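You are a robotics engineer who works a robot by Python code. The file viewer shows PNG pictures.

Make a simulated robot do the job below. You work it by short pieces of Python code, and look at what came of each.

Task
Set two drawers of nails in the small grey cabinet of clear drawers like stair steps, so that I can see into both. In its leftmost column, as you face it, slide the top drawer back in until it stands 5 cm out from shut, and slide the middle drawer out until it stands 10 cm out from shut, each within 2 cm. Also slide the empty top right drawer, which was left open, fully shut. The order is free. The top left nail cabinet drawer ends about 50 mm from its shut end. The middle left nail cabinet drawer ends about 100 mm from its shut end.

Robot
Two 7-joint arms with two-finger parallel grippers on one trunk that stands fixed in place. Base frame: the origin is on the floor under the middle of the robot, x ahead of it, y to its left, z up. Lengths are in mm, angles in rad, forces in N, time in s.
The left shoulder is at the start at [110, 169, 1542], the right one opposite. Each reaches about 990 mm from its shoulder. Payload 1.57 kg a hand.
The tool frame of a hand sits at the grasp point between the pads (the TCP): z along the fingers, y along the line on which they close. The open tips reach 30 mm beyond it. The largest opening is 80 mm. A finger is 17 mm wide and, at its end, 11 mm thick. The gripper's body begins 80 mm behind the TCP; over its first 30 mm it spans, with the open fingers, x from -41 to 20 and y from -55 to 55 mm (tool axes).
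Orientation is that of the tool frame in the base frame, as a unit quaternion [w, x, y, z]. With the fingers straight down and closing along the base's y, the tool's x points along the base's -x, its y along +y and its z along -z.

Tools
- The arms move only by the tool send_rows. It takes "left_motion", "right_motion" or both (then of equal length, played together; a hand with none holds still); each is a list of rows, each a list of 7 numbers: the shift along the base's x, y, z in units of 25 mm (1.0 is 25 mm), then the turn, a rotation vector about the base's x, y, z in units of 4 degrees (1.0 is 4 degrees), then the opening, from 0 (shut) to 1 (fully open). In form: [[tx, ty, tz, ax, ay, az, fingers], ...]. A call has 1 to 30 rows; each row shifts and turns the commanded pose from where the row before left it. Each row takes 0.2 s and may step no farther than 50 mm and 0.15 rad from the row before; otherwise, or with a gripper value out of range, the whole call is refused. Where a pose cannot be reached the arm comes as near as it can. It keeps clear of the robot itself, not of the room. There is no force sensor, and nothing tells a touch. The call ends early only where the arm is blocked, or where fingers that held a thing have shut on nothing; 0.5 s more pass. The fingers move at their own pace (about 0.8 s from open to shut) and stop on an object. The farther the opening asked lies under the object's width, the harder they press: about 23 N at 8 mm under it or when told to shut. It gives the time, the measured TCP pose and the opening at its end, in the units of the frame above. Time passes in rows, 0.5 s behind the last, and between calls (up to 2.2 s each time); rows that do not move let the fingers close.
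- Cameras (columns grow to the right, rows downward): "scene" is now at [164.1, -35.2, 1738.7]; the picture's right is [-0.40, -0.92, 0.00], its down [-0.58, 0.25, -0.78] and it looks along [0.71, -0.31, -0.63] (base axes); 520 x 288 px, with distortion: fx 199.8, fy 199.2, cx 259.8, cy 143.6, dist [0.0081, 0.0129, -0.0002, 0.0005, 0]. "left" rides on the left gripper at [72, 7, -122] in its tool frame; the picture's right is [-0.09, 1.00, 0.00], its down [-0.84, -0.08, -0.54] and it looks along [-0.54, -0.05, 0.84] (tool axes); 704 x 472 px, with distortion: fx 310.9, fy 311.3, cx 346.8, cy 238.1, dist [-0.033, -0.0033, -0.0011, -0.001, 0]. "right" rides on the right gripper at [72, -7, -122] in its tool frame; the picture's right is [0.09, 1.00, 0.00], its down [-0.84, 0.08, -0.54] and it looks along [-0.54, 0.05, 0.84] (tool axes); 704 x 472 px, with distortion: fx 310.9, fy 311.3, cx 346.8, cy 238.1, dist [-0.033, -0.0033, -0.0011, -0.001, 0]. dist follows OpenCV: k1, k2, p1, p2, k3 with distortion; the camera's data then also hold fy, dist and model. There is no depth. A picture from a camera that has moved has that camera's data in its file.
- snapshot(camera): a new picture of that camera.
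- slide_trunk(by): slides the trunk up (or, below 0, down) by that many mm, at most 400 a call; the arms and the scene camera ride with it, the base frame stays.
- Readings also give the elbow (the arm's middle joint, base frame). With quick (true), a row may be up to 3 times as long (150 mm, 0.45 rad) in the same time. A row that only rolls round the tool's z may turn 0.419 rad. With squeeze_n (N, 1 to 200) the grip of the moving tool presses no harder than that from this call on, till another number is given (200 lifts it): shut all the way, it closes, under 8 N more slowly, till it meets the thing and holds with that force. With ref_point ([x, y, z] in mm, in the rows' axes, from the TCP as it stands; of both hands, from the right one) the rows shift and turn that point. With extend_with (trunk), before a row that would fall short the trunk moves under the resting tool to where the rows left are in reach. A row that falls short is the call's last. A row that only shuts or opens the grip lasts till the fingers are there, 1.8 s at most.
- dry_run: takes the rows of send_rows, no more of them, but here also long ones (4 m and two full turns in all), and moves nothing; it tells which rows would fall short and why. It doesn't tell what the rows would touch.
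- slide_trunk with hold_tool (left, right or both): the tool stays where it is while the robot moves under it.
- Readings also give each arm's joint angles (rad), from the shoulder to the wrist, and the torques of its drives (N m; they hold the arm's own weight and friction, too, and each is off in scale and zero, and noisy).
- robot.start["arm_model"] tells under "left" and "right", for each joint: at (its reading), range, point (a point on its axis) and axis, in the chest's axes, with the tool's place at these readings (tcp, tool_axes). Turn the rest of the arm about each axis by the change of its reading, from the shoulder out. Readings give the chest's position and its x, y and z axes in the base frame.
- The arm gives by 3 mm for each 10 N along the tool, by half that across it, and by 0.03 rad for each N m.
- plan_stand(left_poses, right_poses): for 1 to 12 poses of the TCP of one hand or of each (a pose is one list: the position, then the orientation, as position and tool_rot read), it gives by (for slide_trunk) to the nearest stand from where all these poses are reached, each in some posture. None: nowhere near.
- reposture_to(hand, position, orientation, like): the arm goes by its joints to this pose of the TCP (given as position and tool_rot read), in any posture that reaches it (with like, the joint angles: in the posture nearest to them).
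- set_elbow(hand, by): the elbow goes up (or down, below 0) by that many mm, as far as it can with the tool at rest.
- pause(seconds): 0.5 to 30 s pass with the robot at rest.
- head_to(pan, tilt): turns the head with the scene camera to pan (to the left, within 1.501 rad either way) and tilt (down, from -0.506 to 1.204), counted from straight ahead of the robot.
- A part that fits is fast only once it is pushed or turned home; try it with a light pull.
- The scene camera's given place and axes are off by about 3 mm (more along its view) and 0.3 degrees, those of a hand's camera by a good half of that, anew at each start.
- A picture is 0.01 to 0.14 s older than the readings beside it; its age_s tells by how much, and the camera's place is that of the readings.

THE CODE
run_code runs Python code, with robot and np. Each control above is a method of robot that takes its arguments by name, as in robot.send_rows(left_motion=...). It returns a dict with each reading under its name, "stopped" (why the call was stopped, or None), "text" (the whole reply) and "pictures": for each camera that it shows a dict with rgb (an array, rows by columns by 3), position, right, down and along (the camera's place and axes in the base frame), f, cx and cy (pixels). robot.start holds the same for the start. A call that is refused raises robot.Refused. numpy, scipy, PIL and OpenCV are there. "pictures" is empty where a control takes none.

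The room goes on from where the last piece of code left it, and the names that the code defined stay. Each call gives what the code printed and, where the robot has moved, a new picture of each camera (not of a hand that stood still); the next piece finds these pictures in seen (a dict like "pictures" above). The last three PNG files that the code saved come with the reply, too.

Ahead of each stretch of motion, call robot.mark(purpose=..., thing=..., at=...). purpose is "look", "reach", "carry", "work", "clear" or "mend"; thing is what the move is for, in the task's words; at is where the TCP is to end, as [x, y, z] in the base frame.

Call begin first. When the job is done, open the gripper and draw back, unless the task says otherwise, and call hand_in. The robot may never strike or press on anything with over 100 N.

Request:
begin()

```text
The code runs in /workdir/runs/start0.
t: 0.0
left_position: [677.0, 230.8, 1300.0]
left_tool_rot: [0.0, 0.001, 1.0, 0.0]
left_opening: 80.0
left_joint angles: [0.721, 0.649, -0.379, 0.061, 0.297, -0.693, 0.148]
left_joint torques: [0.79, 12.38, 2.82, 3.27, -0.11, 0.06, -0.03]
left_elbow: [481.9, 259.7, 1519.2]
right_position: [617.0, -355.6, 1260.5]
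right_tool_rot: [0.0, 0.0, 1.0, 0.0]
right_opening: 79.9
right_joint angles: [1.241, 0.614, -0.557, 0.099, 0.279, -0.691, -0.003]
right_joint torques: [-0.48, 8.94, 3.46, 4.17, -0.21, -0.03, 0.07]
right_elbow: [421.3, -353.8, 1479.6]
trunk travel left (down, up): [-856.0, 34.0]
chest position: [5.7, -1.5, 1455.6]
chest axes: [[1.0, 0.0004, -0.0033], [-0.0004, 1.0, 0.0004], [0.0033, -0.0004, 1.0]]
head pan, tilt: [-0.415, 0.677]
at 0 s; pictures: scene, right, left
```

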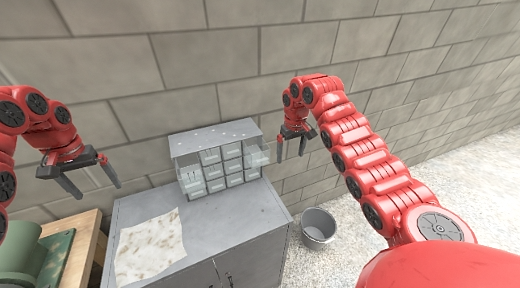

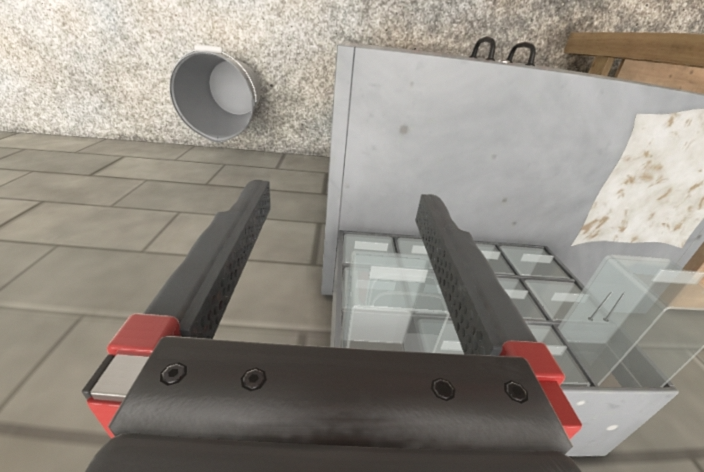

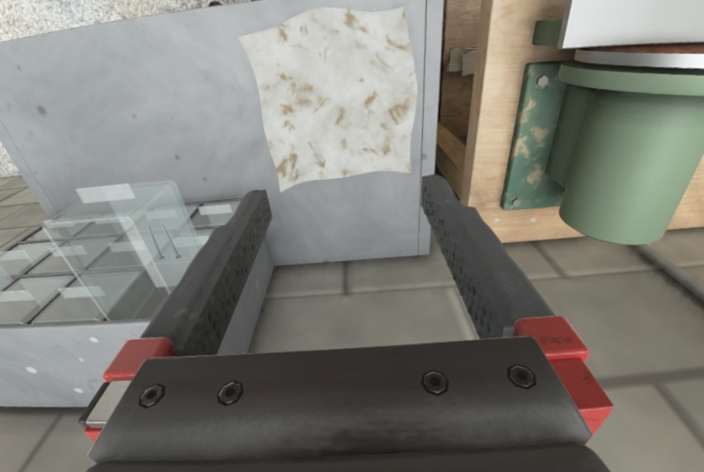

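```python
from PIL import Image
import cv2
print(robot.start.keys())
P=robot.start['pictures']
for k,p in P.items():
    print(k,{a:(b if a!='rgb' else b.shape) for a,b in p.items()})
def crop(p,box,s,name):
    im=Image.fromarray(p['rgb']).crop(box)
    im=im.resize((im.width*s,im.height*s),Image.BICUBIC); im.save(name)
crop(P['scene'],(150,100,290,220),8,'a.png')
crop(P['right'],(320,200,704,472),3,'b.png')
crop(P['left'],(0,150,320,420),4,'c.png')
print(robot.start['arm_model'])
```

```text
dict_keys(['stopped', 'text', 't', 'left_position', 'left_tool_rot', 'left_opening', 'left_joint angles', 'left_joint torques', 'left_elbow', 'right_position', 'right_tool_rot', 'right_opening', 'right_joint angles', 'right_joint torques', 'right_elbow', 'trunk travel left (down, up)', 'chest position', 'chest axes', 'head pan, tilt', 'pictures', 'arm_model'])
scene {'position': array([ 164.1,  -35.2, 1738.7]), 'right': array([-0.4031, -0.9152,  0.001 ]), 'down': array([-0.5765,  0.2531, -0.7769]), 'along': array([ 0.7108, -0.3137, -0.6296]), 'f': 199.8, 'cx': 259.8, 'cy': 143.6, 'fy': 199.2, 'dist': array([ 0.0081,  0.0129, -0.0002,  0.0005,  0.    ]), 'model': 'radial', 'age_s': 0.041, 'rgb': (288, 520, 3)}
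right {'position': array([ 544.9, -363.3, 1383. ]), 'right': array([-0.0919,  0.9958,  0.0014]), 'down': array([0.8372, 0.0766, 0.5416]), 'along': array([ 0.5392,  0.051 , -0.8406]), 'f': 310.9, 'cx': 346.8, 'cy': 238.1, 'fy': 311.3, 'dist': array([-0.033 , -0.0033, -0.0011, -0.001 ,  0.    ]), 'model': 'radial', 'age_s': 0.035, 'rgb': (472, 704, 3)}
left {'position': array([ 604.7,  237.1, 1423.5]), 'right': array([9.310e-02, 9.957e-01, 3.000e-04]), 'down': array([ 0.8367, -0.0784,  0.5422]), 'along': array([ 0.5398, -0.0501, -0.8403]), 'f': 310.9, 'cx': 346.8, 'cy': 238.1, 'fy': 311.3, 'dist': array([-0.033 , -0.0033, -0.0011, -0.001 ,  0.    ]), 'model': 'radial', 'age_s': 0.023, 'rgb': (472, 704, 3)}
{'left': {'at': [0.72082, 0.64996, -0.37891, 0.06196, 0.29583, -0.6929, 0.14853], 'range': [[-2.46091, 2.46091], [-0.41888, 0.64577], [-0.62832, 0.62832], [-0.29671, 0.64577], [-2.86234, 2.86234], [-0.68068, 0.68068], [-3.00197, 3.00197]], 'point': [[105.0, 169.9, 85.8], [173.3, 229.5, -60.2], [264.8, 281.6, -18.8], [478.3, 260.2, 63.2], [527.9, 252.8, 91.4], [667.6, 231.9, 63.8], [667.9, 231.8, 3.8]], 'axis': [[-0.0033, 0.0004, 1.0], [1.9798, -2.2539, 0.0073], [-0.5621, -0.4877, 1.8564], [0.0014, -3.8688, -1.016], [-0.8615, 0.1287, -0.4911], [-0.4431, -2.9671, 0.0], [-0.0054, 0.0008, 1.0]], 'slides': [False, False, False, False, False, False, False], 'tcp': [668.7, 231.7, -151.1], 'tool_axes': [[-1.0, -0.0003, -0.0054], [-0.0002, 1.0, -0.0008], [0.0054, -0.0008, -1.0]]}, 'right': {'at': [1.24023, 0.61401, -0.55676, 0.09983, 0.27908, -0.69098, -0.00384], 'range': [[-2.46091, 2.46091], [-0.41888, 0.64577], [-0.62832, 0.62832], [-0.29671, 0.64577], [-2.86234, 2.86234], [-0.68068, 0.68068], [-3.00197, 3.00197]], 'point': [[105.0, -168.8, 86.0], [133.8, -251.5, -65.3], [195.8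, -338.6, -36.6], [416.0, -355.1, 23.8], [466.3, -355.3, 51.8], [607.5, -355.8, 23.8], [607.9, -355.8, -36.2]], 'axis': [[0.0033, -0.0004, -1.0], [-2.8375, -0.974, -0.0089], [0.1802, -0.5075, -1.9261], [-0.5506, -3.8436, 0.9611], [0.8737, -0.0035, 0.4865], [-0.0114, -3.0, -0.0011], [0.0061, 0.0003, -1.0]], 'slides': [False, False, False, False, False, False, False], 'tcp': [608.9, -355.7, -191.2], 'tool_axes': [[-1.0, -0.0001, -0.0061], [-0.0001, 1.0, 0.0003], [0.0061, 0.0003, -1.0]]}}
at 0 s; pictures: a.png, b.png, c.png
```

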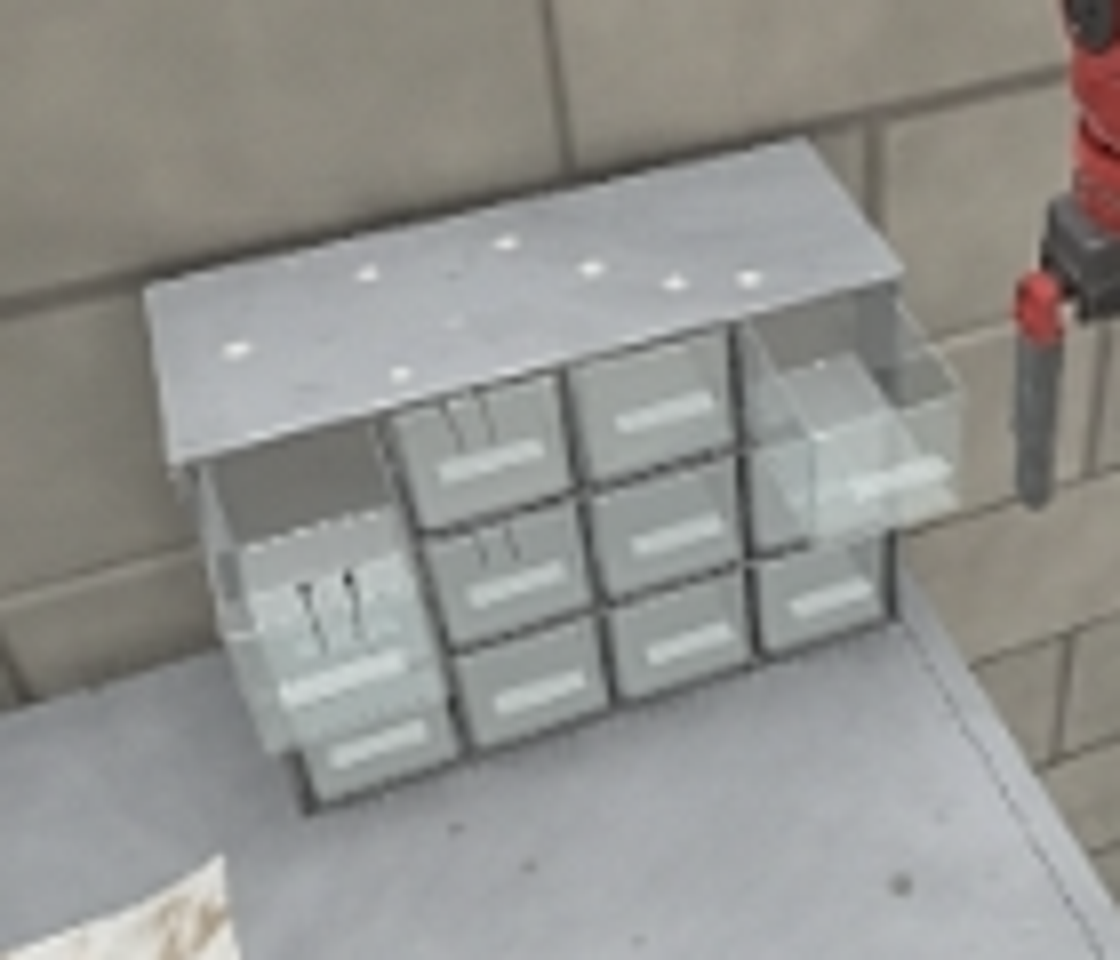

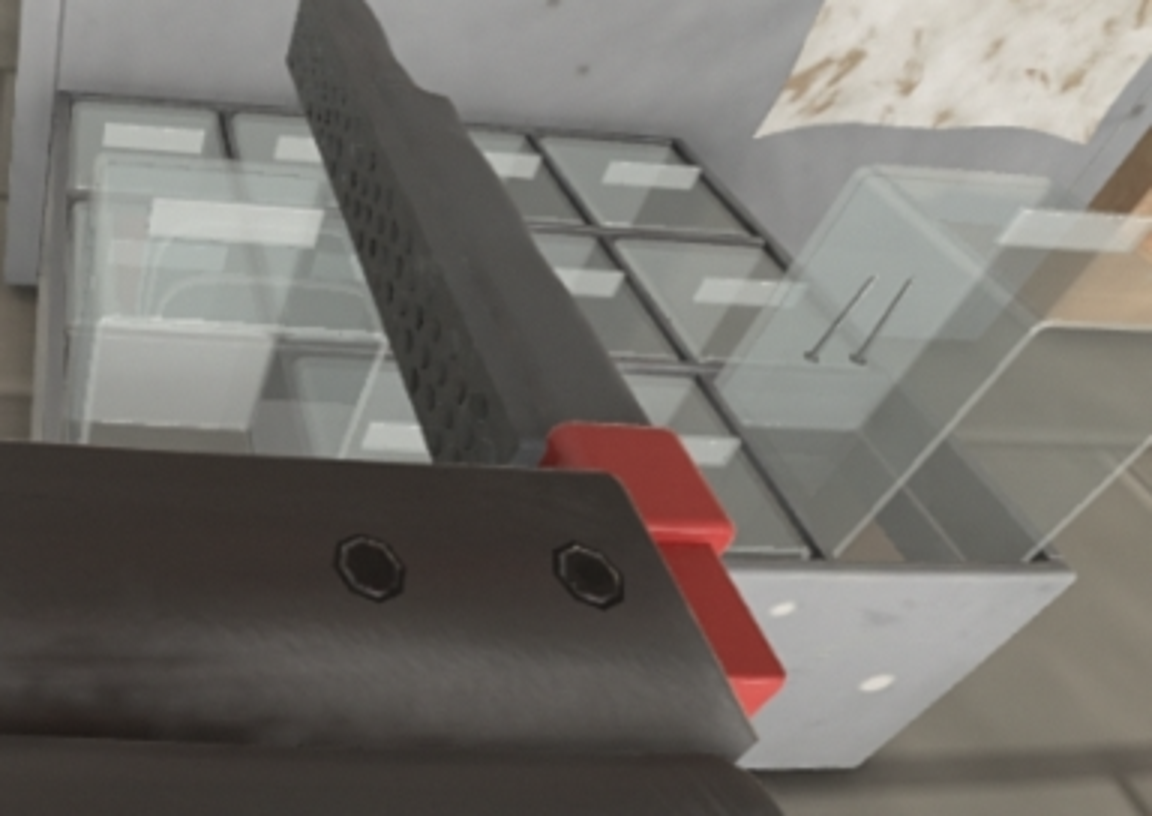

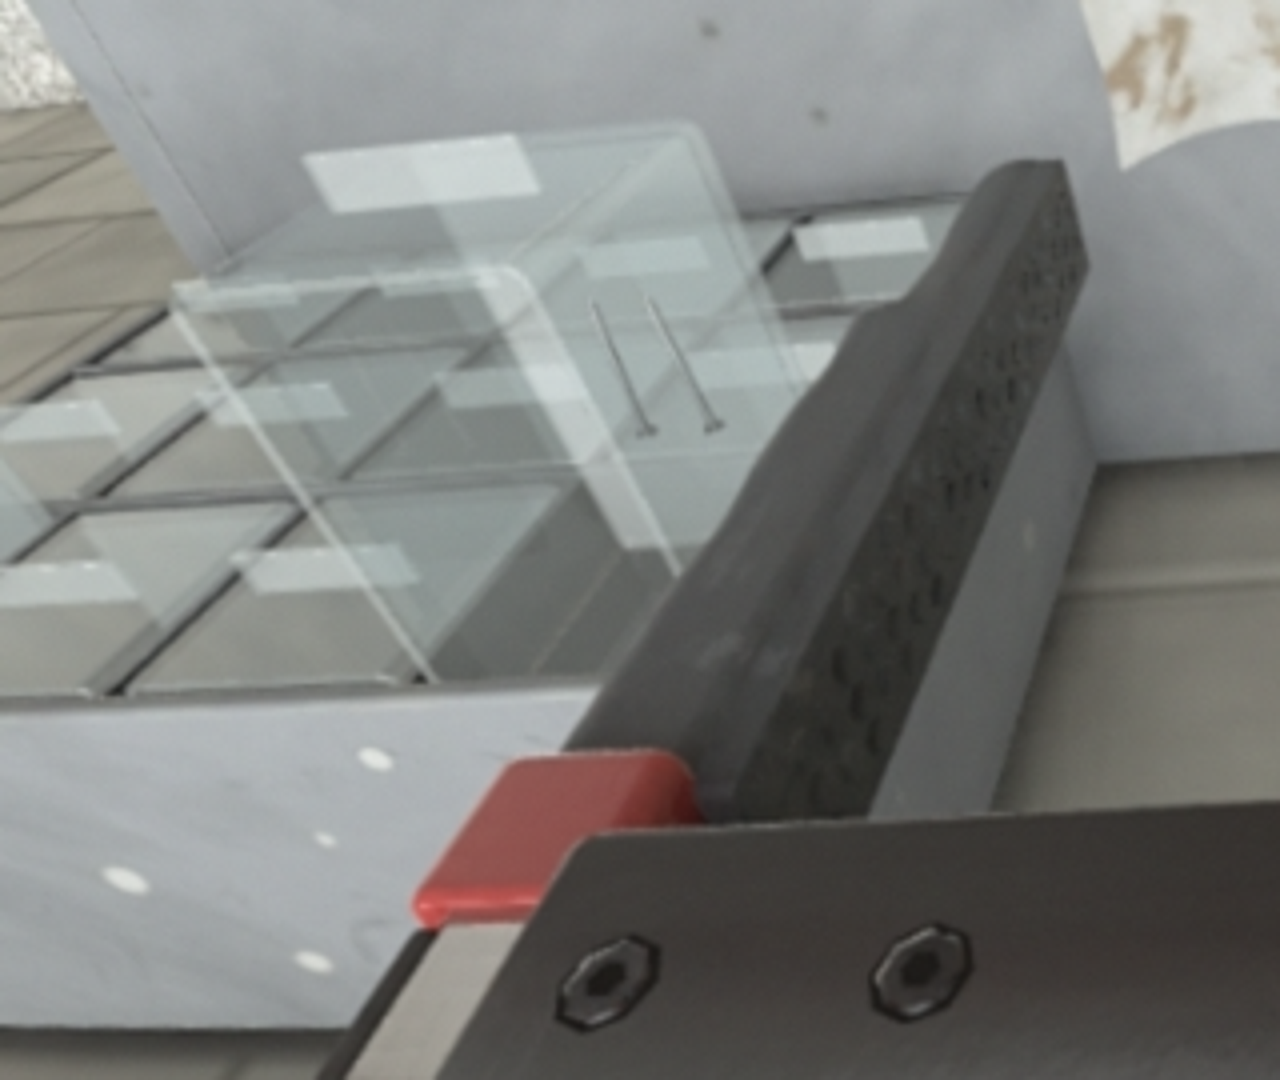

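```python
def K(p): return np.array([[p['f'],0,p['cx']],[0,p['fy'],p['cy']],[0,0,1]])
def Rm(p): return np.stack([p['right'],p['down'],p['along']],1)
def ray(p,uv):
    n=cv2.undistortPoints(np.array([[uv]],float),K(p),np.array(p['dist']))[0,0]
    d=Rm(p)@np.array([n[0],n[1],1]); return np.array(p['position'],float),d/np.linalg.norm(d)
def proj(p,X):
    X=np.atleast_2d(np.array(X,float)); c=(X-p['position'])@Rm(p)
    return cv2.projectPoints(c,np.zeros(3),np.zeros(3),K(p),np.array(p['dist']))[0][:,0]
def tri(obs):
    A=np.zeros((3,3));b=np.zeros(3);rs=[]
    for p,uv in obs:
        o,d=ray(p,uv);M=np.eye(3)-np.outer(d,d);A+=M;b+=M@o;rs.append((M,o))
    X=np.linalg.solve(A,b);return X.round(1),[round(float(np.linalg.norm(M@(X-o))),1) for M,o in rs]
def onplane(p,uv,ax,v):
    o,d=ray(p,uv);return (o+d*(v-o[ax])/d[ax]).round(1)
S=lambda x,y:(P['scene'],(150+x/8-.5,100+y/8-.5))
R_=lambda x,y:(P['right'],(320+x/3-.5,200+y/3-.5))
L_=lambda x,y:(P['left'],(x/4-.5,150+y/4-.5))
print('top FL',tri([S(170,462),R_(1075,575)]))
print('top BL',tri([S(147,290),R_(860,768)]))
print('bot FL',tri([S(308,812),R_(680,138)]))
print('bot FR',tri([S(897,622),R_(57,92)]))
print('spot1',tri([S(401,374),R_(782,609),L_(375,758)]))
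print('spot2',tri([S(236,350),R_(876,683)]))
print('spot3',tri([S(454,322),L_(325,839)]))
print('nail head1',tri([S(305,588),R_(858,360),L_(714,428)]))
print('nail head2',tri([S(349,574),R_(811,358),L_(647,432)]))
print('cloth corner',tri([S(220,855),R_(755,137),L_(1123,170)]))
print('tab TL right front',tri([R_(1025,210),L_(302,157)]))
print('tab TL right back',tri([R_(997,245),L_(335,213)]))
print('tab TL left back',tri([R_(1128,250),L_(542,192)]))
print('tab BL lf',tri([R_(702,167),L_(918,217)]))
print('tab BL lb',tri([R_(688,189),L_(929,249)]))
print('tab BL rf',tri([R_(614,161),L_(794,226)]))
print('tab BL rb',tri([R_(602,183),L_(806,259)]))
print('TL drawer top front right corner',tri([R_(1037,325),L_(172,293)]))
```

```text
top FL (array([ 842.3,   53.2, 1194.6]), [0.4, 0.4])
top BL (array([ 997.1,   52. , 1196.9]), [1.6, 1.6])
bot FL (array([840.7,  50.4, 898. ]), [2.1, 2.1])
bot FR (array([ 850.7, -350. ,  881.5]), [0.4, 0.4])
spot1 (array([ 856.3,  -68.2, 1200.7]), [3.7, 2.5, 2.5])
spot2 (array([ 920.6,   12.7, 1195.6]), [0.6, 0.6])
spot3 (array([ 882.3,  -98.7, 1206.6]), [0.1, 0.1])
nail head1 (array([ 815.6,    6.3, 1109.4]), [4.1, 2.6, 2.8])
nail head2 (array([ 815.8,  -16.4, 1109.3]), [4.0, 2.6, 2.8])
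cloth corner (array([830. ,  97.7, 901.9]), [5.2, 2.6, 3.4])
tab TL right front (array([ 699.8,  -35.6, 1152.6]), [1.5, 1.5])
tab TL right back (array([ 715. ,  -35.8, 1152.4]), [1.5, 1.5])
tab TL left back (array([ 714.9,   19.1, 1151.2]), [1.2, 1.2])
tab BL lf (array([818.8,  19.5, 958. ]), [1.1, 1.1])
tab BL lb (array([834.9,  19.1, 957.1]), [1.5, 1.5])
tab BL rf (array([818.4, -34.3, 958.2]), [1.7, 1.7])
tab BL rb (array([834.3, -34.8, 957.9]), [1.7, 1.7])
TL drawer top front right corner (array([ 717. ,  -51.6, 1187.7]), [2.4, 2.4])
at 0 s; pictures: none, as the robot has not moved
```

```python
for n,q in dict(a=(152,198),b=(322,210),c=(315,246),d=(148,236)).items(): print('TR tab',n,onplane(*R_(*q),2,1152))
for n,q in dict(a=(106,122),b=(206,129),c=(200,153),d=(103,147)).items(): print('BR tab',n,onplane(*R_(*q),2,958))
for n,q in dict(a=(708,278),b=(806,283),c=(790,306),d=(692,302)).items(): print('ML tab',n,onplane(*R_(*q),2,1055))
for n,q in dict(a=(57,92),b=(680,138)).items(): print('bot',n,onplane(*R_(*q),2,905))
for n,q in dict(FL=(170,462),FR=(903,270),BR=(806,138),BL=(147,290)).items(): print('top',n,onplane(*S(*q),2,1198))
print('TR tab',tri([S(898,478),R_(234,222)]))
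from scipy.spatial.transform import Rotation as Rot
def quat(R): q=R.as_quat(); return [q[3],q[0],q[1],q[2]]
def fromq(q): return Rot.from_quat([q[1],q[2],q[3],q[0]])
R0=fromq([0,0,1,0])
def pitchR(deg): return Rot.from_rotvec([0,-np.radians(deg),0])*R0
for pt in (60,70,80,90):
    q=quat(pitchR(pt))
    try:
        r=robot.plan_stand(left_poses=[[640,-8,1152]+q,[745,-8,1152]+q,[730,-8,1055]+q,[803,-8,1055]+q,[703,-8,1055]+q,[630,-8,1055]+q],right_poses=[[670,-290,1152]+q,[800,-290,1152]+q])
        print(pt,r['text'])
    except Exception as e: print(pt,e)
crop(P['left'],(60,170,190,240),9,'a.png')
crop(P['right'],(335,225,465,320),9,'b.png')
```

```text
TR tab a [ 721.5 -324.6 1152. ]
TR tab b [ 721.4 -270.3 1152. ]
TR tab c [ 736.3 -269.1 1152. ]
TR tab d [ 736.9 -323.9 1152. ]
BR tab a [ 820.3 -324.1  958. ]
BR tab b [ 819.9 -269.   958. ]
BR tab c [ 836.1 -269.7  958. ]
BR tab d [ 836.9 -324.   958. ]
ML tab a [ 820.6  -33.9 1055. ]
ML tab b [ 820.    17.8 1055. ]
ML tab c [ 835.4   17.6 1055. ]
ML tab d [ 836.5  -34.6 1055. ]
bot a [ 836.  -350.7  905. ]
bot b [834.1  42.9 905. ]
top FL [ 837.4   52.6 1198. ]
top FR [ 839.1 -346.  1198. ]
top BR [ 996.1 -348.4 1198. ]
top BL [ 992.6   52.  1198. ]
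TR tab (array([ 733.6, -295.5, 1145. ]), [0.6, 0.6])
60 by: -100.0
70 by: -100.0
80 by: -100.0
90 by: -200.0
at 0 s; pictures: scene, a.png, b.png
```

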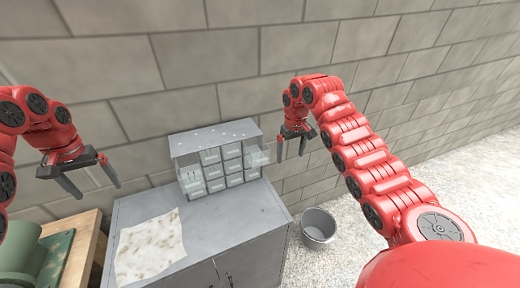

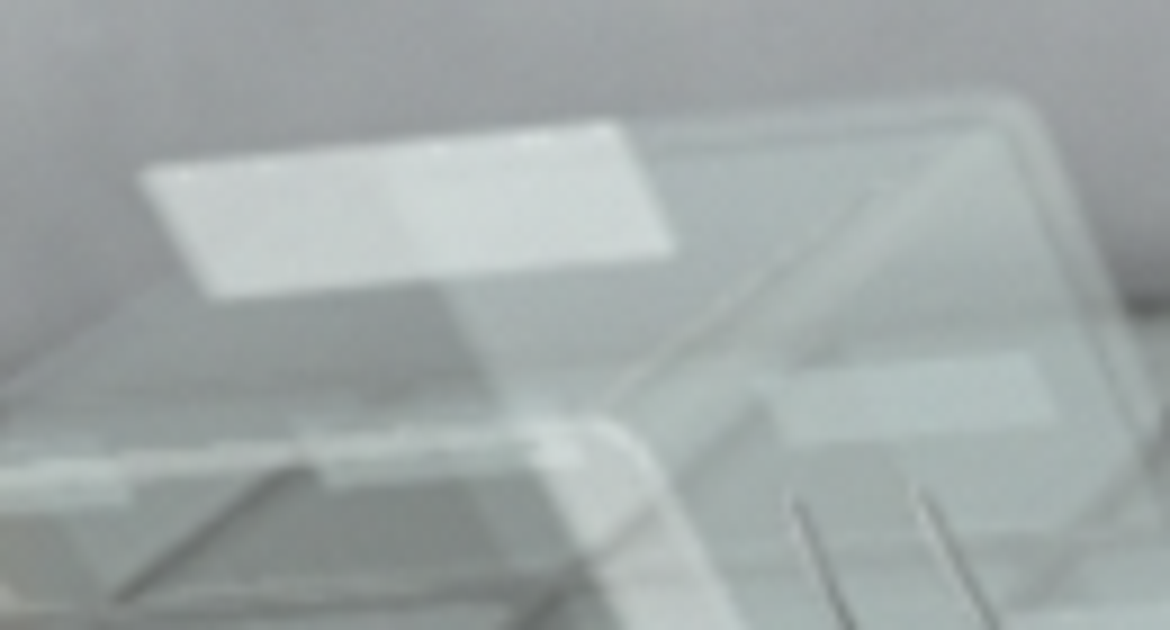

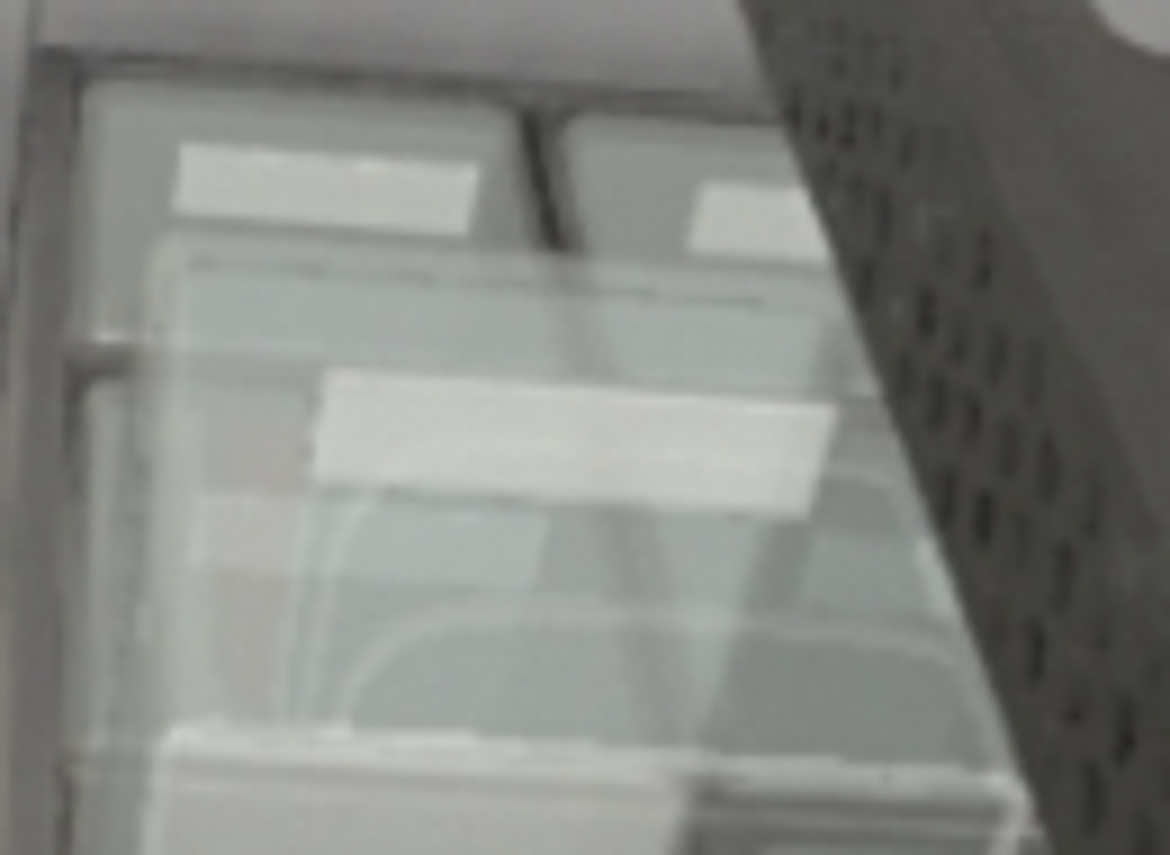

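```python
st=robot.start
cur={h:[np.array(st[h+'_position'],float),fromq(st[h+'_tool_rot']),1.0] for h in('left','right')}
def longrows(h,wps):
    p,R,g=cur[h];rows=[]
    for p2,R2,g2 in wps:
        p2=np.array(p2,float)
        rows.append(list((p2-p)/25)+list(np.degrees((R2*R.inv()).as_rotvec())/4)+[g2]);p,R=p2,R2
    return rows
for pt in (70,80,90):
  for roll in (0,90,-90):
    R=pitchR(pt)*Rot.from_rotvec([0,0,np.radians(roll)])
    w=[([620,-8,1170],R,0),([755,-8,1170],R,0),([700,-8,1150],R,0),([700,-8,1060],R,1),([803,-8,1060],R,1),([703,-8,1060],R,1),([620,-8,1060],R,1)]
    try: print(pt,roll,robot.dry_run(left_motion=longrows('left',w))['text'])
    except Exception as e: print(pt,roll,e)
for pt in (50,60,70,80):
    R=pitchR(pt)
    w=[([660,-297,1180],R,0),([808,-297,1180],R,0),([660,-297,1180],R,0)]
    print('R',pt,robot.dry_run(right_motion=longrows('right',w))['text'])
```

```text
70 0 left hand would fall short: row 1, 2, 3, 4, 5, 6, 7 (row 1: joint 3, 6 at its end (1 is at the shoulder); short by 235.0 mm and 1.03 rad; another posture of the arm reaches the last pose; with extend_with the robot looks for a place from which the rows are in reach)
70 90 left hand would fall short: row 1, 2, 3, 4, 5, 6, 7 (row 1: joint 3, 6 at its end (1 is at the shoulder); short by 234.0 mm and 1.606 rad; another posture of the arm reaches the last pose; with extend_with the robot looks for a place from which the rows are in reach)
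70 -90 left hand would fall short: row 1, 2, 3, 4, 5, 6, 7 (row 1: joint 3, 6 at its end (1 is at the shoulder); short by 225.0 mm and 1.536 rad; another posture of the arm reaches the last pose; with extend_with the robot looks for a place from which the rows are in reach)
80 0 left hand would fall short: row 1, 2, 3, 4, 5, 6, 7 (row 1: joint 3, 6 at its end (1 is at the shoulder); short by 239.0 mm and 1.204 rad; another posture of the arm reaches the last pose; with extend_with the robot looks for a place from which the rows are in reach)
80 90 left hand would fall short: row 1, 2, 3, 4, 5, 6, 7 (row 1: joint 3, 6 at its end (1 is at the shoulder); short by 238.0 mm and 1.71 rad; another posture of the arm reaches the last pose; with extend_with the robot looks for a place from which the rows are in reach)
80 -90 left hand would fall short: row 1, 2, 3, 4, 5, 6, 7 (row 1: joint 3, 6 at its end (1 is at the shoulder); short by 228.0 mm and 1.641 rad; another posture of the arm reaches the last pose; with extend_with the robot looks for a place from which the rows are in reach)
90 0 left hand would fall short: row 1, 2, 3, 4, 5, 6, 7 (row 1: joint 3, 6 at its end (1 is at the shoulder); short by 242.0 mm and 1.379 rad; another posture of the arm reaches the last pose; with extend_with the robot looks for a place from which the rows are in reach)
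90 90 left hand would fall short: row 1, 2, 3, 4, 5, 6, 7 (row 1: joint 3, 6 at its end (1 is at the shoulder); short by 241.0 mm and 1.815 rad; another posture of the arm reaches the last pose; with extend_with the robot looks for a place from which the rows are in reach)
90 -90 left hand would fall short: row 1, 2, 3, 4, 5, 6, 7 (row 1: joint 3, 6 at its end (1 is at the shoulder); short by 231.0 mm and 1.728 rad; another posture of the arm reaches the last pose; with extend_with the robot looks for a place from which the rows are in reach)
R 50 right hand would fall short: row 1, 2, 3 (row 1: joint 3, 6 at its end (1 is at the shoulder); short by 96.0 mm and 0.785 rad; another posture of the arm reaches the last pose; with extend_with the robot looks for a place from which the rows are in reach)
R 60 right hand would fall short: row 1, 2, 3 (row 1: joint 3, 6 at its end (1 is at the shoulder); short by 98.0 mm and 0.942 rad; another posture of the arm reaches the last pose; with extend_with the robot looks for a place from which the rows are in reach)
R 70 right hand would fall short: row 1, 2, 3 (row 1: joint 3, 6 at its end (1 is at the shoulder); short by 100.0 mm and 1.117 rad; another posture of the arm reaches the last pose; with extend_with the robot looks for a place from which the rows are in reach)
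R 80 right hand would fall short: row 1, 2, 3 (row 1: joint 3, 6 at its end (1 is at the shoulder); short by 101.0 mm and 1.309 rad; another posture of the arm reaches the last pose; with extend_with the robot looks for a place from which the rows are in reach)
at 0 s; pictures: scene
```

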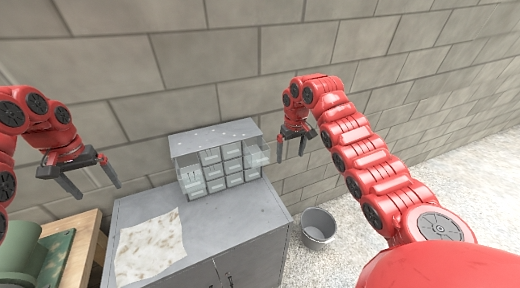

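```python
from scipy.optimize import least_squares
AM=robot.start['arm_model']
def rv(a,t): return Rot.from_rotvec(np.array(a,float)*t).as_matrix()
def fk(h,q,par,full=False):
    s,d1,d2,d3,d4,d5,d6,d7,y0=par
    sg=1 if h=='left' else -1
    p=np.array(AM[h]['point'][0],float);R=rv([0,0,1],sg*(y0+q[0]));pts=[p.copy()];axs=[np.array([0,0,sg*1.])];allp=[p.copy()]
    for d,n,ax,qq in ((d1,3,[0,-1,0],q[1]),(d2,2,[sg,0,0],q[2]),(d3,4,[0,-1,0],q[3]),(d4,1,[0,0,sg],q[4]),(d5,3,[0,-1,0],q[5]),(d6,1,[0,0,sg],q[6])):
        for i in range(n):
            p=p-R[:,2]*(d if i==0 else s);R=R@rv(ax,qq);allp.append(p.copy())
        pts.append(p.copy());axs.append(R@np.array(ax)*n)
    p=p-R[:,2]*d7;Rt=R@np.diag([-1,1,-1.])
    return (p,Rt,np.array(pts),np.array(axs),np.array(allp)) if full else (p,Rt)
def res(par):
    o=[]
    for h in AM:
        p,Rt,pts,axs,_=fk(h,AM[h]['at'],par,True)
        o+=list(p-AM[h]['tcp'])+list((pts-AM[h]['point']).ravel())+list(50*(axs-AM[h]['axis']).ravel())+list(100*(Rt.T-np.array(AM[h]['tool_axes'])).ravel())
    return o
sol=least_squares(res,[57.7,84,57,57,57,55,60,155,0]);par=sol.x;print(par.round(2),np.abs(sol.fun).max())
chest=np.array(st['chest position'])
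def ik(h,p,R,q0,ch=None,w=3):
    ch=chest if ch is None else ch
    lo,hi=np.array(AM[h]['range']).T;sc=np.array([1,3,2,4,1,3,1])
    def f(q):
        pp,RR=fk(h,q,par)
        return np.r_[pp+ch-p,200*Rot.from_matrix(RR@R.as_matrix().T).as_rotvec(),w*(q-q0)*sc]
    s_=least_squares(f,np.clip(q0,lo+1e-3,hi-1e-3),bounds=(lo,hi));return s_.x,np.linalg.norm(s_.fun[:3]),np.linalg.norm(s_.fun[3:6])/200
for dz in (0,-100,-150,-200):
  print('dz',dz)
  for pt in (70,90):
    q=np.array([0,0.1,0,0.35,0,-0.1,0])
    for p in ([620,-8,1170],[755,-8,1170],[700,-8,1060],[803,-8,1060],[620,-8,1060]):
        q,e,er=ik('left',np.array(p),pitchR(pt),q,chest+[0,0,dz]);print(pt,p,q.round(2),round(e,1),round(er,3),(fk('left',q,par,True)[4][:,2].min()+chest[2]+dz).round())
```

```text
[ 57.5   84.31  57.97  57.62  57.87  55.08  59.55 154.95  -0.  ] 0.6697895984680002
dz 0
70 [620, -8, 1170] [-0.58  0.05 -0.18  0.57 -0.78 -0.39  0.19] 0.1 0.0 1122.0
70 [755, -8, 1170] [-0.32  0.17 -0.13  0.41 -0.61 -0.33  0.29] 0.1 0.0 1154.0
70 [700, -8, 1060] [-0.37  0.09 -0.12  0.4  -0.75 -0.25  0.53] 0.0 0.0 1103.0
70 [803, -8, 1060] [-0.31  0.22 -0.05  0.24 -0.79 -0.18  0.76] 0.1 0.0 1113.0
70 [620, -8, 1060] [-0.52  0.01 -0.13  0.48 -0.82 -0.28  0.53] 0.1 0.0 1089.0
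90 [620, -8, 1170] [-0.27 -0.02 -0.53  0.48 -0.68 -0.04 -0.38] 0.1 0.001 1152.0
90 [755, -8, 1170] [-0.13  0.13 -0.27  0.34 -1.31 -0.11  0.78] 0.3 0.003 1133.0
90 [700, -8, 1060] [-0.45  0.09 -0.04  0.31 -1.76 -0.16  1.7 ] 0.1 0.001 1060.0
90 [803, -8, 1060] [-0.46  0.24  0.03  0.13 -2.21 -0.17  2.33] 0.3 0.001 1060.0
90 [620, -8, 1060] [-0.29 -0.01 -0.24  0.38 -2.25 -0.11  1.77] 0.1 0.001 1060.0
dz -100
70 [620, -8, 1170] [-0.65  0.13 -0.14  0.62 -0.79 -0.51  0.02] 0.1 0.001 1056.0
70 [755, -8, 1170] [-0.36  0.23 -0.11  0.46 -0.56 -0.43  0.17] 0.1 0.0 1093.0
70 [700, -8, 1060] [-0.43  0.12 -0.11  0.48 -0.62 -0.36  0.29] 0.0 0.0 1031.0
70 [803, -8, 1060] [-0.31  0.23 -0.07  0.34 -0.55 -0.29  0.41] 0.1 0.0 1072.0
70 [620, -8, 1060] [-0.59  0.04 -0.13  0.56 -0.73 -0.4   0.27] 0.1 0.0 1014.0
90 [620, -8, 1170] [-0.61  0.05 -0.19  0.58 -0.88 -0.28  0.2 ] 0.1 0.001 1024.0
90 [755, -8, 1170] [-0.33  0.17 -0.14  0.43 -0.76 -0.23  0.36] 0.1 0.0 1053.0
90 [700, -8, 1060] [-0.38  0.08 -0.13  0.42 -1.11 -0.16  0.78] 0.1 0.001 1003.0
90 [803, -8, 1060] [-0.35  0.2  -0.04  0.28 -1.3  -0.13  1.21] 0.1 0.001 1037.0
90 [620, -8, 1060] [-0.58  0.   -0.1   0.5  -1.13 -0.21  0.8 ] 0.1 0.001 988.0
dz -150
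70 [620, -8, 1170] [-0.67  0.18 -0.12  0.62 -0.83 -0.56 -0.07] 0.1 0.001 1027.0
70 [755, -8, 1170] [-0.37  0.26 -0.12  0.46 -0.56 -0.47  0.12] 0.1 0.0 1064.0
70 [700, -8, 1060] [-0.45  0.14 -0.11  0.51 -0.61 -0.41  0.2 ] 0.0 0.0 998.0
70 [803, -8, 1060] [-0.31  0.24 -0.08  0.36 -0.51 -0.34  0.32] 0.1 0.0 1039.0
70 [620, -8, 1060] [-0.63  0.07 -0.12  0.59 -0.73 -0.45  0.17] 0.1 0.0 979.0
90 [620, -8, 1170] [-0.65  0.09 -0.15  0.61 -0.82 -0.35  0.11] 0.1 0.001 988.0
90 [755, -8, 1170] [-0.37  0.19 -0.11  0.45 -0.66 -0.28  0.27] 0.1 0.0 1022.0
90 [700, -8, 1060] [-0.42  0.09 -0.12  0.46 -0.88 -0.21  0.53] 0.0 0.0 967.0
90 [803, -8, 1060] [-0.33  0.2  -0.06  0.32 -0.97 -0.16  0.81] 0.1 0.001 1004.0
90 [620, -8, 1060] [-0.6   0.02 -0.12  0.54 -0.96 -0.25  0.53] 0.1 0.0 951.0
dz -200
70 [620, -8, 1170] [-0.69  0.23 -0.11  0.62 -0.87 -0.61 -0.16] 0.1 0.001 1006.0
70 [755, -8, 1170] [-0.37  0.3  -0.12  0.46 -0.57 -0.51  0.07] 0.1 0.0 1040.0
70 [700, -8, 1060] [-0.46  0.17 -0.12  0.52 -0.62 -0.46  0.12] 0.0 0.0 970.0
70 [803, -8, 1060] [-0.31  0.27 -0.08  0.38 -0.5  -0.38  0.26] 0.1 0.0 1011.0
70 [620, -8, 1060] [-0.65  0.11 -0.11  0.61 -0.75 -0.51  0.07] 0.1 0.0 951.0
90 [620, -8, 1170] [-0.67  0.13 -0.12  0.62 -0.79 -0.41  0.02] 0.1 0.001 957.0
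90 [755, -8, 1170] [-0.39  0.23 -0.09  0.47 -0.61 -0.33  0.2 ] 0.1 0.0 992.0
90 [700, -8, 1060] [-0.46  0.11 -0.09  0.49 -0.75 -0.27  0.38] 0.0 0.0 930.0
90 [803, -8, 1060] [-0.34  0.22 -0.06  0.36 -0.76 -0.2   0.57] 0.1 0.0 968.0
90 [620, -8, 1060] [-0.63  0.04 -0.11  0.58 -0.85 -0.3   0.35] 0.1 0.0 913.0
at 0 s; pictures: none, as the robot has not moved
```

```python
from scipy.spatial.transform import Slerp
def ease(n):
    t=np.arange(1,n+1)/n; return 0.35*t+0.65*(3*t**2-2*t**3)
RP=pitchR(70)
qL0=np.array(AM['left']['at'])
def jpath(h,q0,p1,R1,g1,n,qseed):
    q1,e,er=ik(h,np.array(p1,float),R1,qseed)
    p0,R0_,g0=cur[h]
    pa,Ra=fk(h,q0,par);pb,Rb=fk(h,q1,par)
    da=p0-pa-chest;db=p1-pb-chest
    ra=(R0_*Rot.from_matrix(Ra).inv()).as_rotvec();rb=(R1*Rot.from_matrix(Rb).inv()).as_rotvec()
    w=[]
    for s in ease(n):
        p,R=fk(h,q0+(q1-q0)*s,par)
        w.append((p+chest+da*(1-s)+db*s,Rot.from_rotvec(ra*(1-s)+rb*s)*Rot.from_matrix(R),float(np.clip(g0+(g1-g0)*s,0,1))))
    return w
w=jpath('left',qL0,np.array([647,-8,1182.]),RP,0,16,np.array([-0.3,0.05,-0.3,0.5,-0.6,-0.3,0]))
for p,R,g in w: print(p.round(),R.apply([0,0,1]).round(2),R.apply([0,1,0]).round(2))
rest=[([757,-8,1182],RP,0),([705,-8,1182],RP,0),([705,-8,1090],RP,.9),([803,-8,1064],RP,.9),([703,-8,1064],RP,.6),([630,-8,1085],RP,1)]
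print(robot.dry_run(left_motion=longrows('left',w+rest))['text'])
def bez(h,ctrl,R1,g1,n,rs=lambda s:s,gs=lambda s:s):
    p0,R0_,g0=cur[h];C=np.array([p0]+[np.array(c,float) for c in ctrl]);d=(R1*R0_.inv()).as_rotvec();w=[]
    for s in ease(n):
        c=C.copy()
        while len(c)>1: c=c[:-1]*(1-s)+c[1:]*s
        w.append((c[0],Rot.from_rotvec(d*rs(s))*R0_,float(np.clip(g0+(g1-g0)*gs(s),0,1))))
    return w
for c1,c2 in (([700,200,1230],[640,80,1182]),([680,200,1200],[640,80,1182]),([720,200,1230],[640,80,1182]),([720,200,1200],[620,80,1160])):
    wb=bez('left',[c1,c2,[647,-8,1182]],RP,0,16,rs=lambda s:1-(1-s)**1.5)
    rows=np.array(longrows('left',wb))
    print(c1,c2,np.linalg.norm(rows[:,:3],axis=1).max()*25,np.radians(np.linalg.norm(rows[:,3:6],axis=1).max()*4),robot.dry_run(left_motion=longrows('left',wb+rest))['text'])
```

```text
[ 692.  213. 1296.] [ 0.05 -0.01 -1.  ] [ 0.03  1.   -0.01]
[ 713.  186. 1290.] [ 0.13 -0.03 -0.99] [ 0.08  1.   -0.02]
[ 736.  151. 1284.] [ 0.21 -0.07 -0.97] [ 0.12  0.99 -0.04]
[ 758.  110. 1279.] [ 0.31 -0.12 -0.94] [ 0.17  0.98 -0.07]
[ 776.   67. 1275.] [ 0.41 -0.17 -0.9 ] [ 0.21  0.97 -0.09]
[ 788.   25. 1270.] [ 0.5  -0.22 -0.84] [ 0.23  0.97 -0.12]
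[ 793.  -12. 1264.] [ 0.59 -0.26 -0.77] [ 0.24  0.96 -0.14]
[ 790.  -41. 1255.] [ 0.66 -0.28 -0.69] [ 0.24  0.96 -0.16]
[ 781.  -59. 1244.] [ 0.73 -0.28 -0.63] [ 0.22  0.96 -0.17]
[ 765.  -68. 1230.] [ 0.78 -0.26 -0.57] [ 0.19  0.97 -0.17]
[ 745.  -67. 1216.] [ 0.83 -0.22 -0.51] [ 0.16  0.97 -0.16]
[ 722.  -59. 1203.] [ 0.87 -0.17 -0.47] [ 0.12  0.98 -0.13]
[ 699.  -46. 1193.] [ 0.9  -0.11 -0.43] [ 0.08  0.99 -0.1 ]
[ 677.  -32. 1187.] [ 0.92 -0.07 -0.39] [ 0.04  1.   -0.06]
[ 660.  -18. 1183.] [ 0.93 -0.03 -0.36] [ 0.02  1.   -0.03]
[ 647.   -8. 1182.] [ 0.94 -0.   -0.34] [ 0.  1. -0.]
every row is in reach
[700, 200, 1230] [640, 80, 1182] 25.27685197314457 0.11783664663133862 left hand would fall short: row 4, 5, 6, 7, 8, 9, 10, 11, 12, 13, 14, 15, 16, 17, 18, 19, 20, 21, 22 (row 4: joint 3, 6 at its end (1 is at the shoulder); short by 9.0 mm and 0.087 rad; another posture of the arm reaches the last pose; with extend_with the robot looks for a place from which the rows are in reach)
[680, 200, 1200] [640, 80, 1182] 24.272587810695892 0.11783664663133862 left hand would fall short: row 4, 5, 6, 7, 8, 9, 10, 11, 12, 13, 14, 15, 16, 17, 18, 19, 20, 21, 22 (row 4: joint 3, 6 at its end (1 is at the shoulder); short by 19.0 mm and 0.105 rad; another posture of the arm reaches the last pose; with extend_with the robot looks for a place from which the rows are in reach)
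[720, 200, 1230] [640, 80, 1182] 25.628184483899 0.11783664663133862 left hand would fall short: row 4, 5, 6, 7, 8, 9, 10, 11, 12, 13, 14, 15, 16, 17, 18, 19, 20, 21, 22 (row 4: joint 3, 6 at its end (1 is at the shoulder); short by 8.0 mm and 0.052 rad; another posture of the arm reaches the last pose; with extend_with the robot looks for a place from which the rows are in reach)
[720, 200, 1200] [620, 80, 1160] 25.565888516405217 0.11783664663133862 left hand would fall short: row 4, 5, 6, 7, 8, 9, 10, 11, 12, 13, 14, 15, 16, 17, 18, 19, 20, 21, 22 (row 4: joint 3, 6 at its end (1 is at the shoulder); short by 14.0 mm and 0.087 rad; another posture of the arm reaches the last pose; with extend_with the robot looks for a place from which the rows are in reach)
at 0 s; pictures: scene
```

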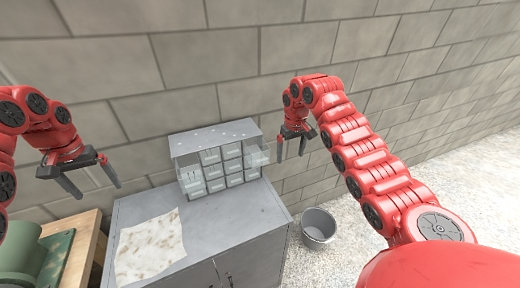

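```python
boxes=[([835,-350,900],[1000,55,1200]),([698,-54,1100],[836,40,1192]),([719,-343,1100],[836,-250,1192]),([1000,-2000,0],[1100,2000,3000]),([540,-400,0],[1000,400,905])]
hp=np.array([[x,y,z] for x in(-9,9) for y in(-51,0,51) for z in(30,0,-40)]+[[x,y,z] for x in(-41,20) for y in(-58,0,58) for z in(-80,-110,-150)]+[[95,y,z] for y in(-30,30) for z in(-100,-145)],float)
def clear(w,boxes=boxes):
    m=1e9
    for p,R,g in w:
        H=hp.copy();H[:18,1]*=(11+40*g)/51
        X=p+R.apply(H)
        for lo,hi in boxes: m=min(m,np.linalg.norm(np.maximum(0,np.maximum(lo-X,X-hi)),axis=1).min())
    return m
c=[]
for x1 in (740,780,820):
 for y1 in (130,180,230):
  for z1 in (1240,1280):
   for c2 in ([640,80,1182],[640,130,1200],[680,130,1200],[680,60,1240]):
    wb=bez('left',[[x1,y1,z1],c2,[647,-8,1182]],RP,0,16,rs=lambda s:1-(1-s)**1.5)
    rows=np.array(longrows('left',wb));c.append((np.linalg.norm(rows[:,:3],axis=1).sum()*25,clear(wb),[x1,y1,z1],c2,wb))
c.sort(key=lambda a:a[0]);ok=[]
import time;t0=time.time()
for L,cl,c1,c2,wb in c:
    if cl<18: continue
    t=robot.dry_run(left_motion=longrows('left',wb+rest))['text']
    print(round(L),round(cl),c1,c2,t[:40])
    if t.startswith('every'): ok.append(wb)
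    if len(ok)>=4 or time.time()-t0>100: break
```

```text
at 0 s; pictures: none, as the robot has not moved
```

```python
print(sorted(set(round(a[1]) for a in c)), clear([c[0][4][-1]]))
t0=time.time();ok=[]
for L,cl,c1,c2,wb in c:
    if cl<14: continue
    t=robot.dry_run(left_motion=longrows('left',wb+rest))['text']
    print(round(L),round(cl),c1,c2,t[:40])
    if t.startswith('every'): ok.append(wb)
    if len(ok)>=4 or time.time()-t0>100: break
```

```text
[0, 1, 3, 4, 5, 6, 7, 8, 9, 10, 11, 12, 13, 14, 15, 16] 19.731040086491703
283 14 [740, 130, 1280] [640, 130, 1200] left hand would fall short: row 5, 6, 7,
283 14 [740, 130, 1240] [640, 130, 1200] left hand would fall short: row 4, 5, 6,
284 15 [740, 180, 1280] [640, 130, 1200] left hand would fall short: row 5, 6, 7,
287 15 [740, 180, 1240] [640, 130, 1200] left hand would fall short: row 4, 5, 6,
290 16 [740, 230, 1280] [640, 130, 1200] left hand would fall short: row 5, 6, 7,
296 16 [740, 230, 1240] [640, 130, 1200] left hand would fall short: row 5, 6, 7,
at 0 s; pictures: scene
```

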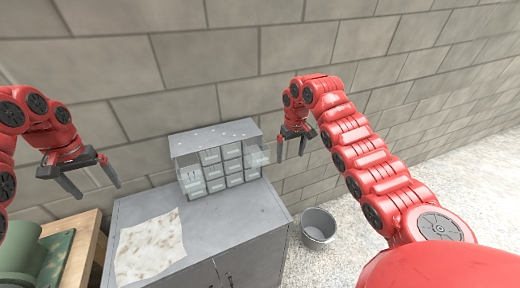

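```python
c=[];END=[635,-8,1184]
for x1 in (760,820,880):
 for y1 in (180,230):
  for z1 in (1180,1240,1300):
   for c2 in ([600,160,1182],[620,220,1182],[600,160,1130],[600,100,1260]):
    for ex in (1,1.6):
     wb=bez('left',[[x1,y1,z1],c2,END],RP,0,18,rs=lambda s:1-(1-s)**ex)
     rows=np.array(longrows('left',wb));c.append((np.linalg.norm(rows[:,:3],axis=1).sum()*25,clear(wb),[x1,y1,z1],c2,ex,wb))
c.sort(key=lambda a:a[0]);t0=time.time();ok=[];n=0
for L,cl,c1,c2,ex,wb in c:
    if cl<25: continue
    t=robot.dry_run(left_motion=longrows('left',wb+rest))['text'];n+=1
    if t.startswith('every'): ok.append(wb);print(round(L),round(cl),c1,c2,ex,t[:40])
    if len(ok)>=6 or time.time()-t0>100: break
print(n,time.time()-t0)
```

```text
317 32 [820, 180, 1240] [600, 100, 1260] 1 every row is in reach
317 32 [820, 180, 1240] [600, 100, 1260] 1.6 every row is in reach
319 32 [760, 180, 1180] [600, 160, 1182] 1 every row is in reach
320 32 [820, 180, 1300] [600, 100, 1260] 1 every row is in reach
320 32 [820, 180, 1300] [600, 100, 1260] 1.6 every row is in reach
325 27 [820, 180, 1180] [600, 100, 1260] 1 every row is in reach
39 5.564076900482178
at 0 s; pictures: scene
```

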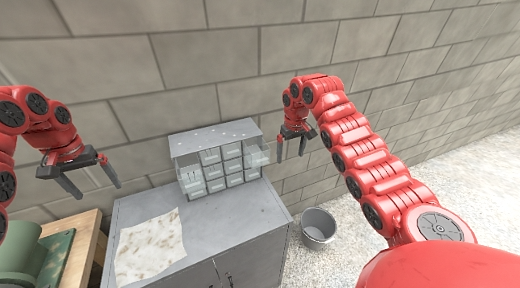

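```python
def go(h,w,**kw):
    rows=longrows(h,w)
    r=robot.send_rows(**{h+'_motion':[[float(v) for v in x] for x in rows]},**kw)
    cur[h]=[np.array(w[-1][0],float),w[-1][1],w[-1][2]]
    print('stopped',r['stopped']);print(r['text']);return r
wb=bez('left',[[830,185,1245],[600,110,1250],END],RP,0,16,rs=lambda s:1-(1-s)**1.3)
t=robot.dry_run(left_motion=longrows('left',wb+rest))['text'];print(t,clear(wb))
assert t.startswith('every') and clear(wb)>28
robot.mark(purpose='reach',thing='top left nail cabinet drawer',at=END)
r=go('left',wb)
```

```text
every row is in reach 31.731040086491703
stopped None
t: 4.8
left_position: [631.7, -7.3, 1185.4]
left_tool_rot: [0.573, -0.001, 0.82, -0.001]
left_opening: 0.0
left_joint angles: [-0.447, 0.07, -0.517, 0.555, -1.033, -0.284, -0.204]
left_joint torques: [0.34, 9.74, -1.69, 1.15, 0.22, 0.9, -0.06]
left_elbow: [216.7, -32.5, 1203.4]
right_position: [616.6, -357.2, 1259.9]
right_tool_rot: [-0.001, 0.0, 1.0, 0.0]
right_opening: 79.9
right_joint angles: [1.237, 0.621, -0.555, 0.093, 0.298, -0.684, -0.003]
right_joint torques: [-0.34, 9.05, 3.27, 4.21, -0.22, -0.02, 0.07]
right_elbow: [421.9, -357.4, 1481.0]
left joints allow a turn about the tool's z of: [4.189, -3.316]
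trunk travel left (down, up): [-856.0, 34.0]
chest position: [5.3, -2.3, 1455.5]
chest axes: [[1.0, 0.0, -0.0025], [0.0, 1.0, 0.0013], [0.0025, -0.0013, 1.0]]
head pan, tilt: [-0.415, 0.677]
at 5 s; pictures: scene, left
```

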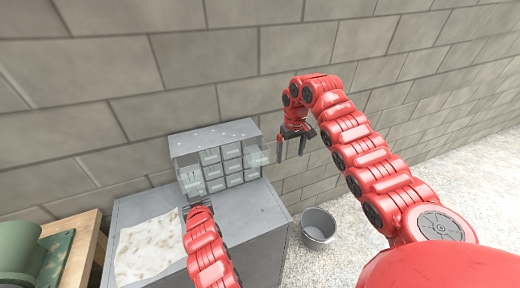

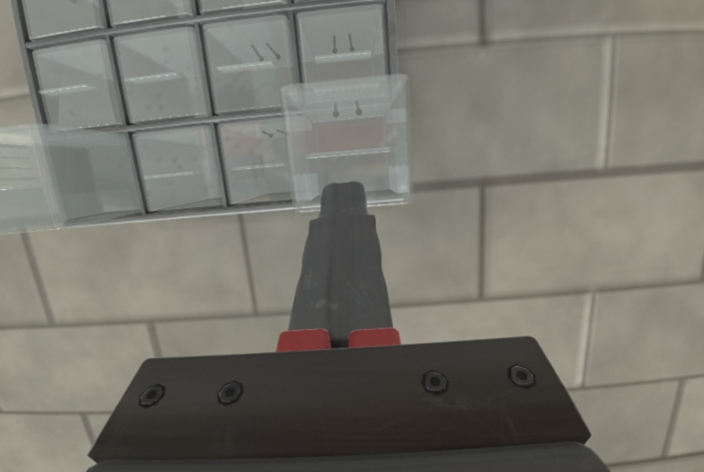

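```python
L1=seen['left'];R1=robot.snapshot(camera='right')['pictures']['right']
print(L1['position'],R1['position'])
crop(L1,(260,0,430,220),5,'a.png');crop(L1,(0,0,280,250),4,'b.png');crop(R1,(500,200,704,420),5,'c.png')
```

```text
[4.9270e+02 2.0000e-01 1.1605e+03] [ 544.6 -363.5 1382.8]
at 5 s; pictures: a.png, b.png, c.png
```

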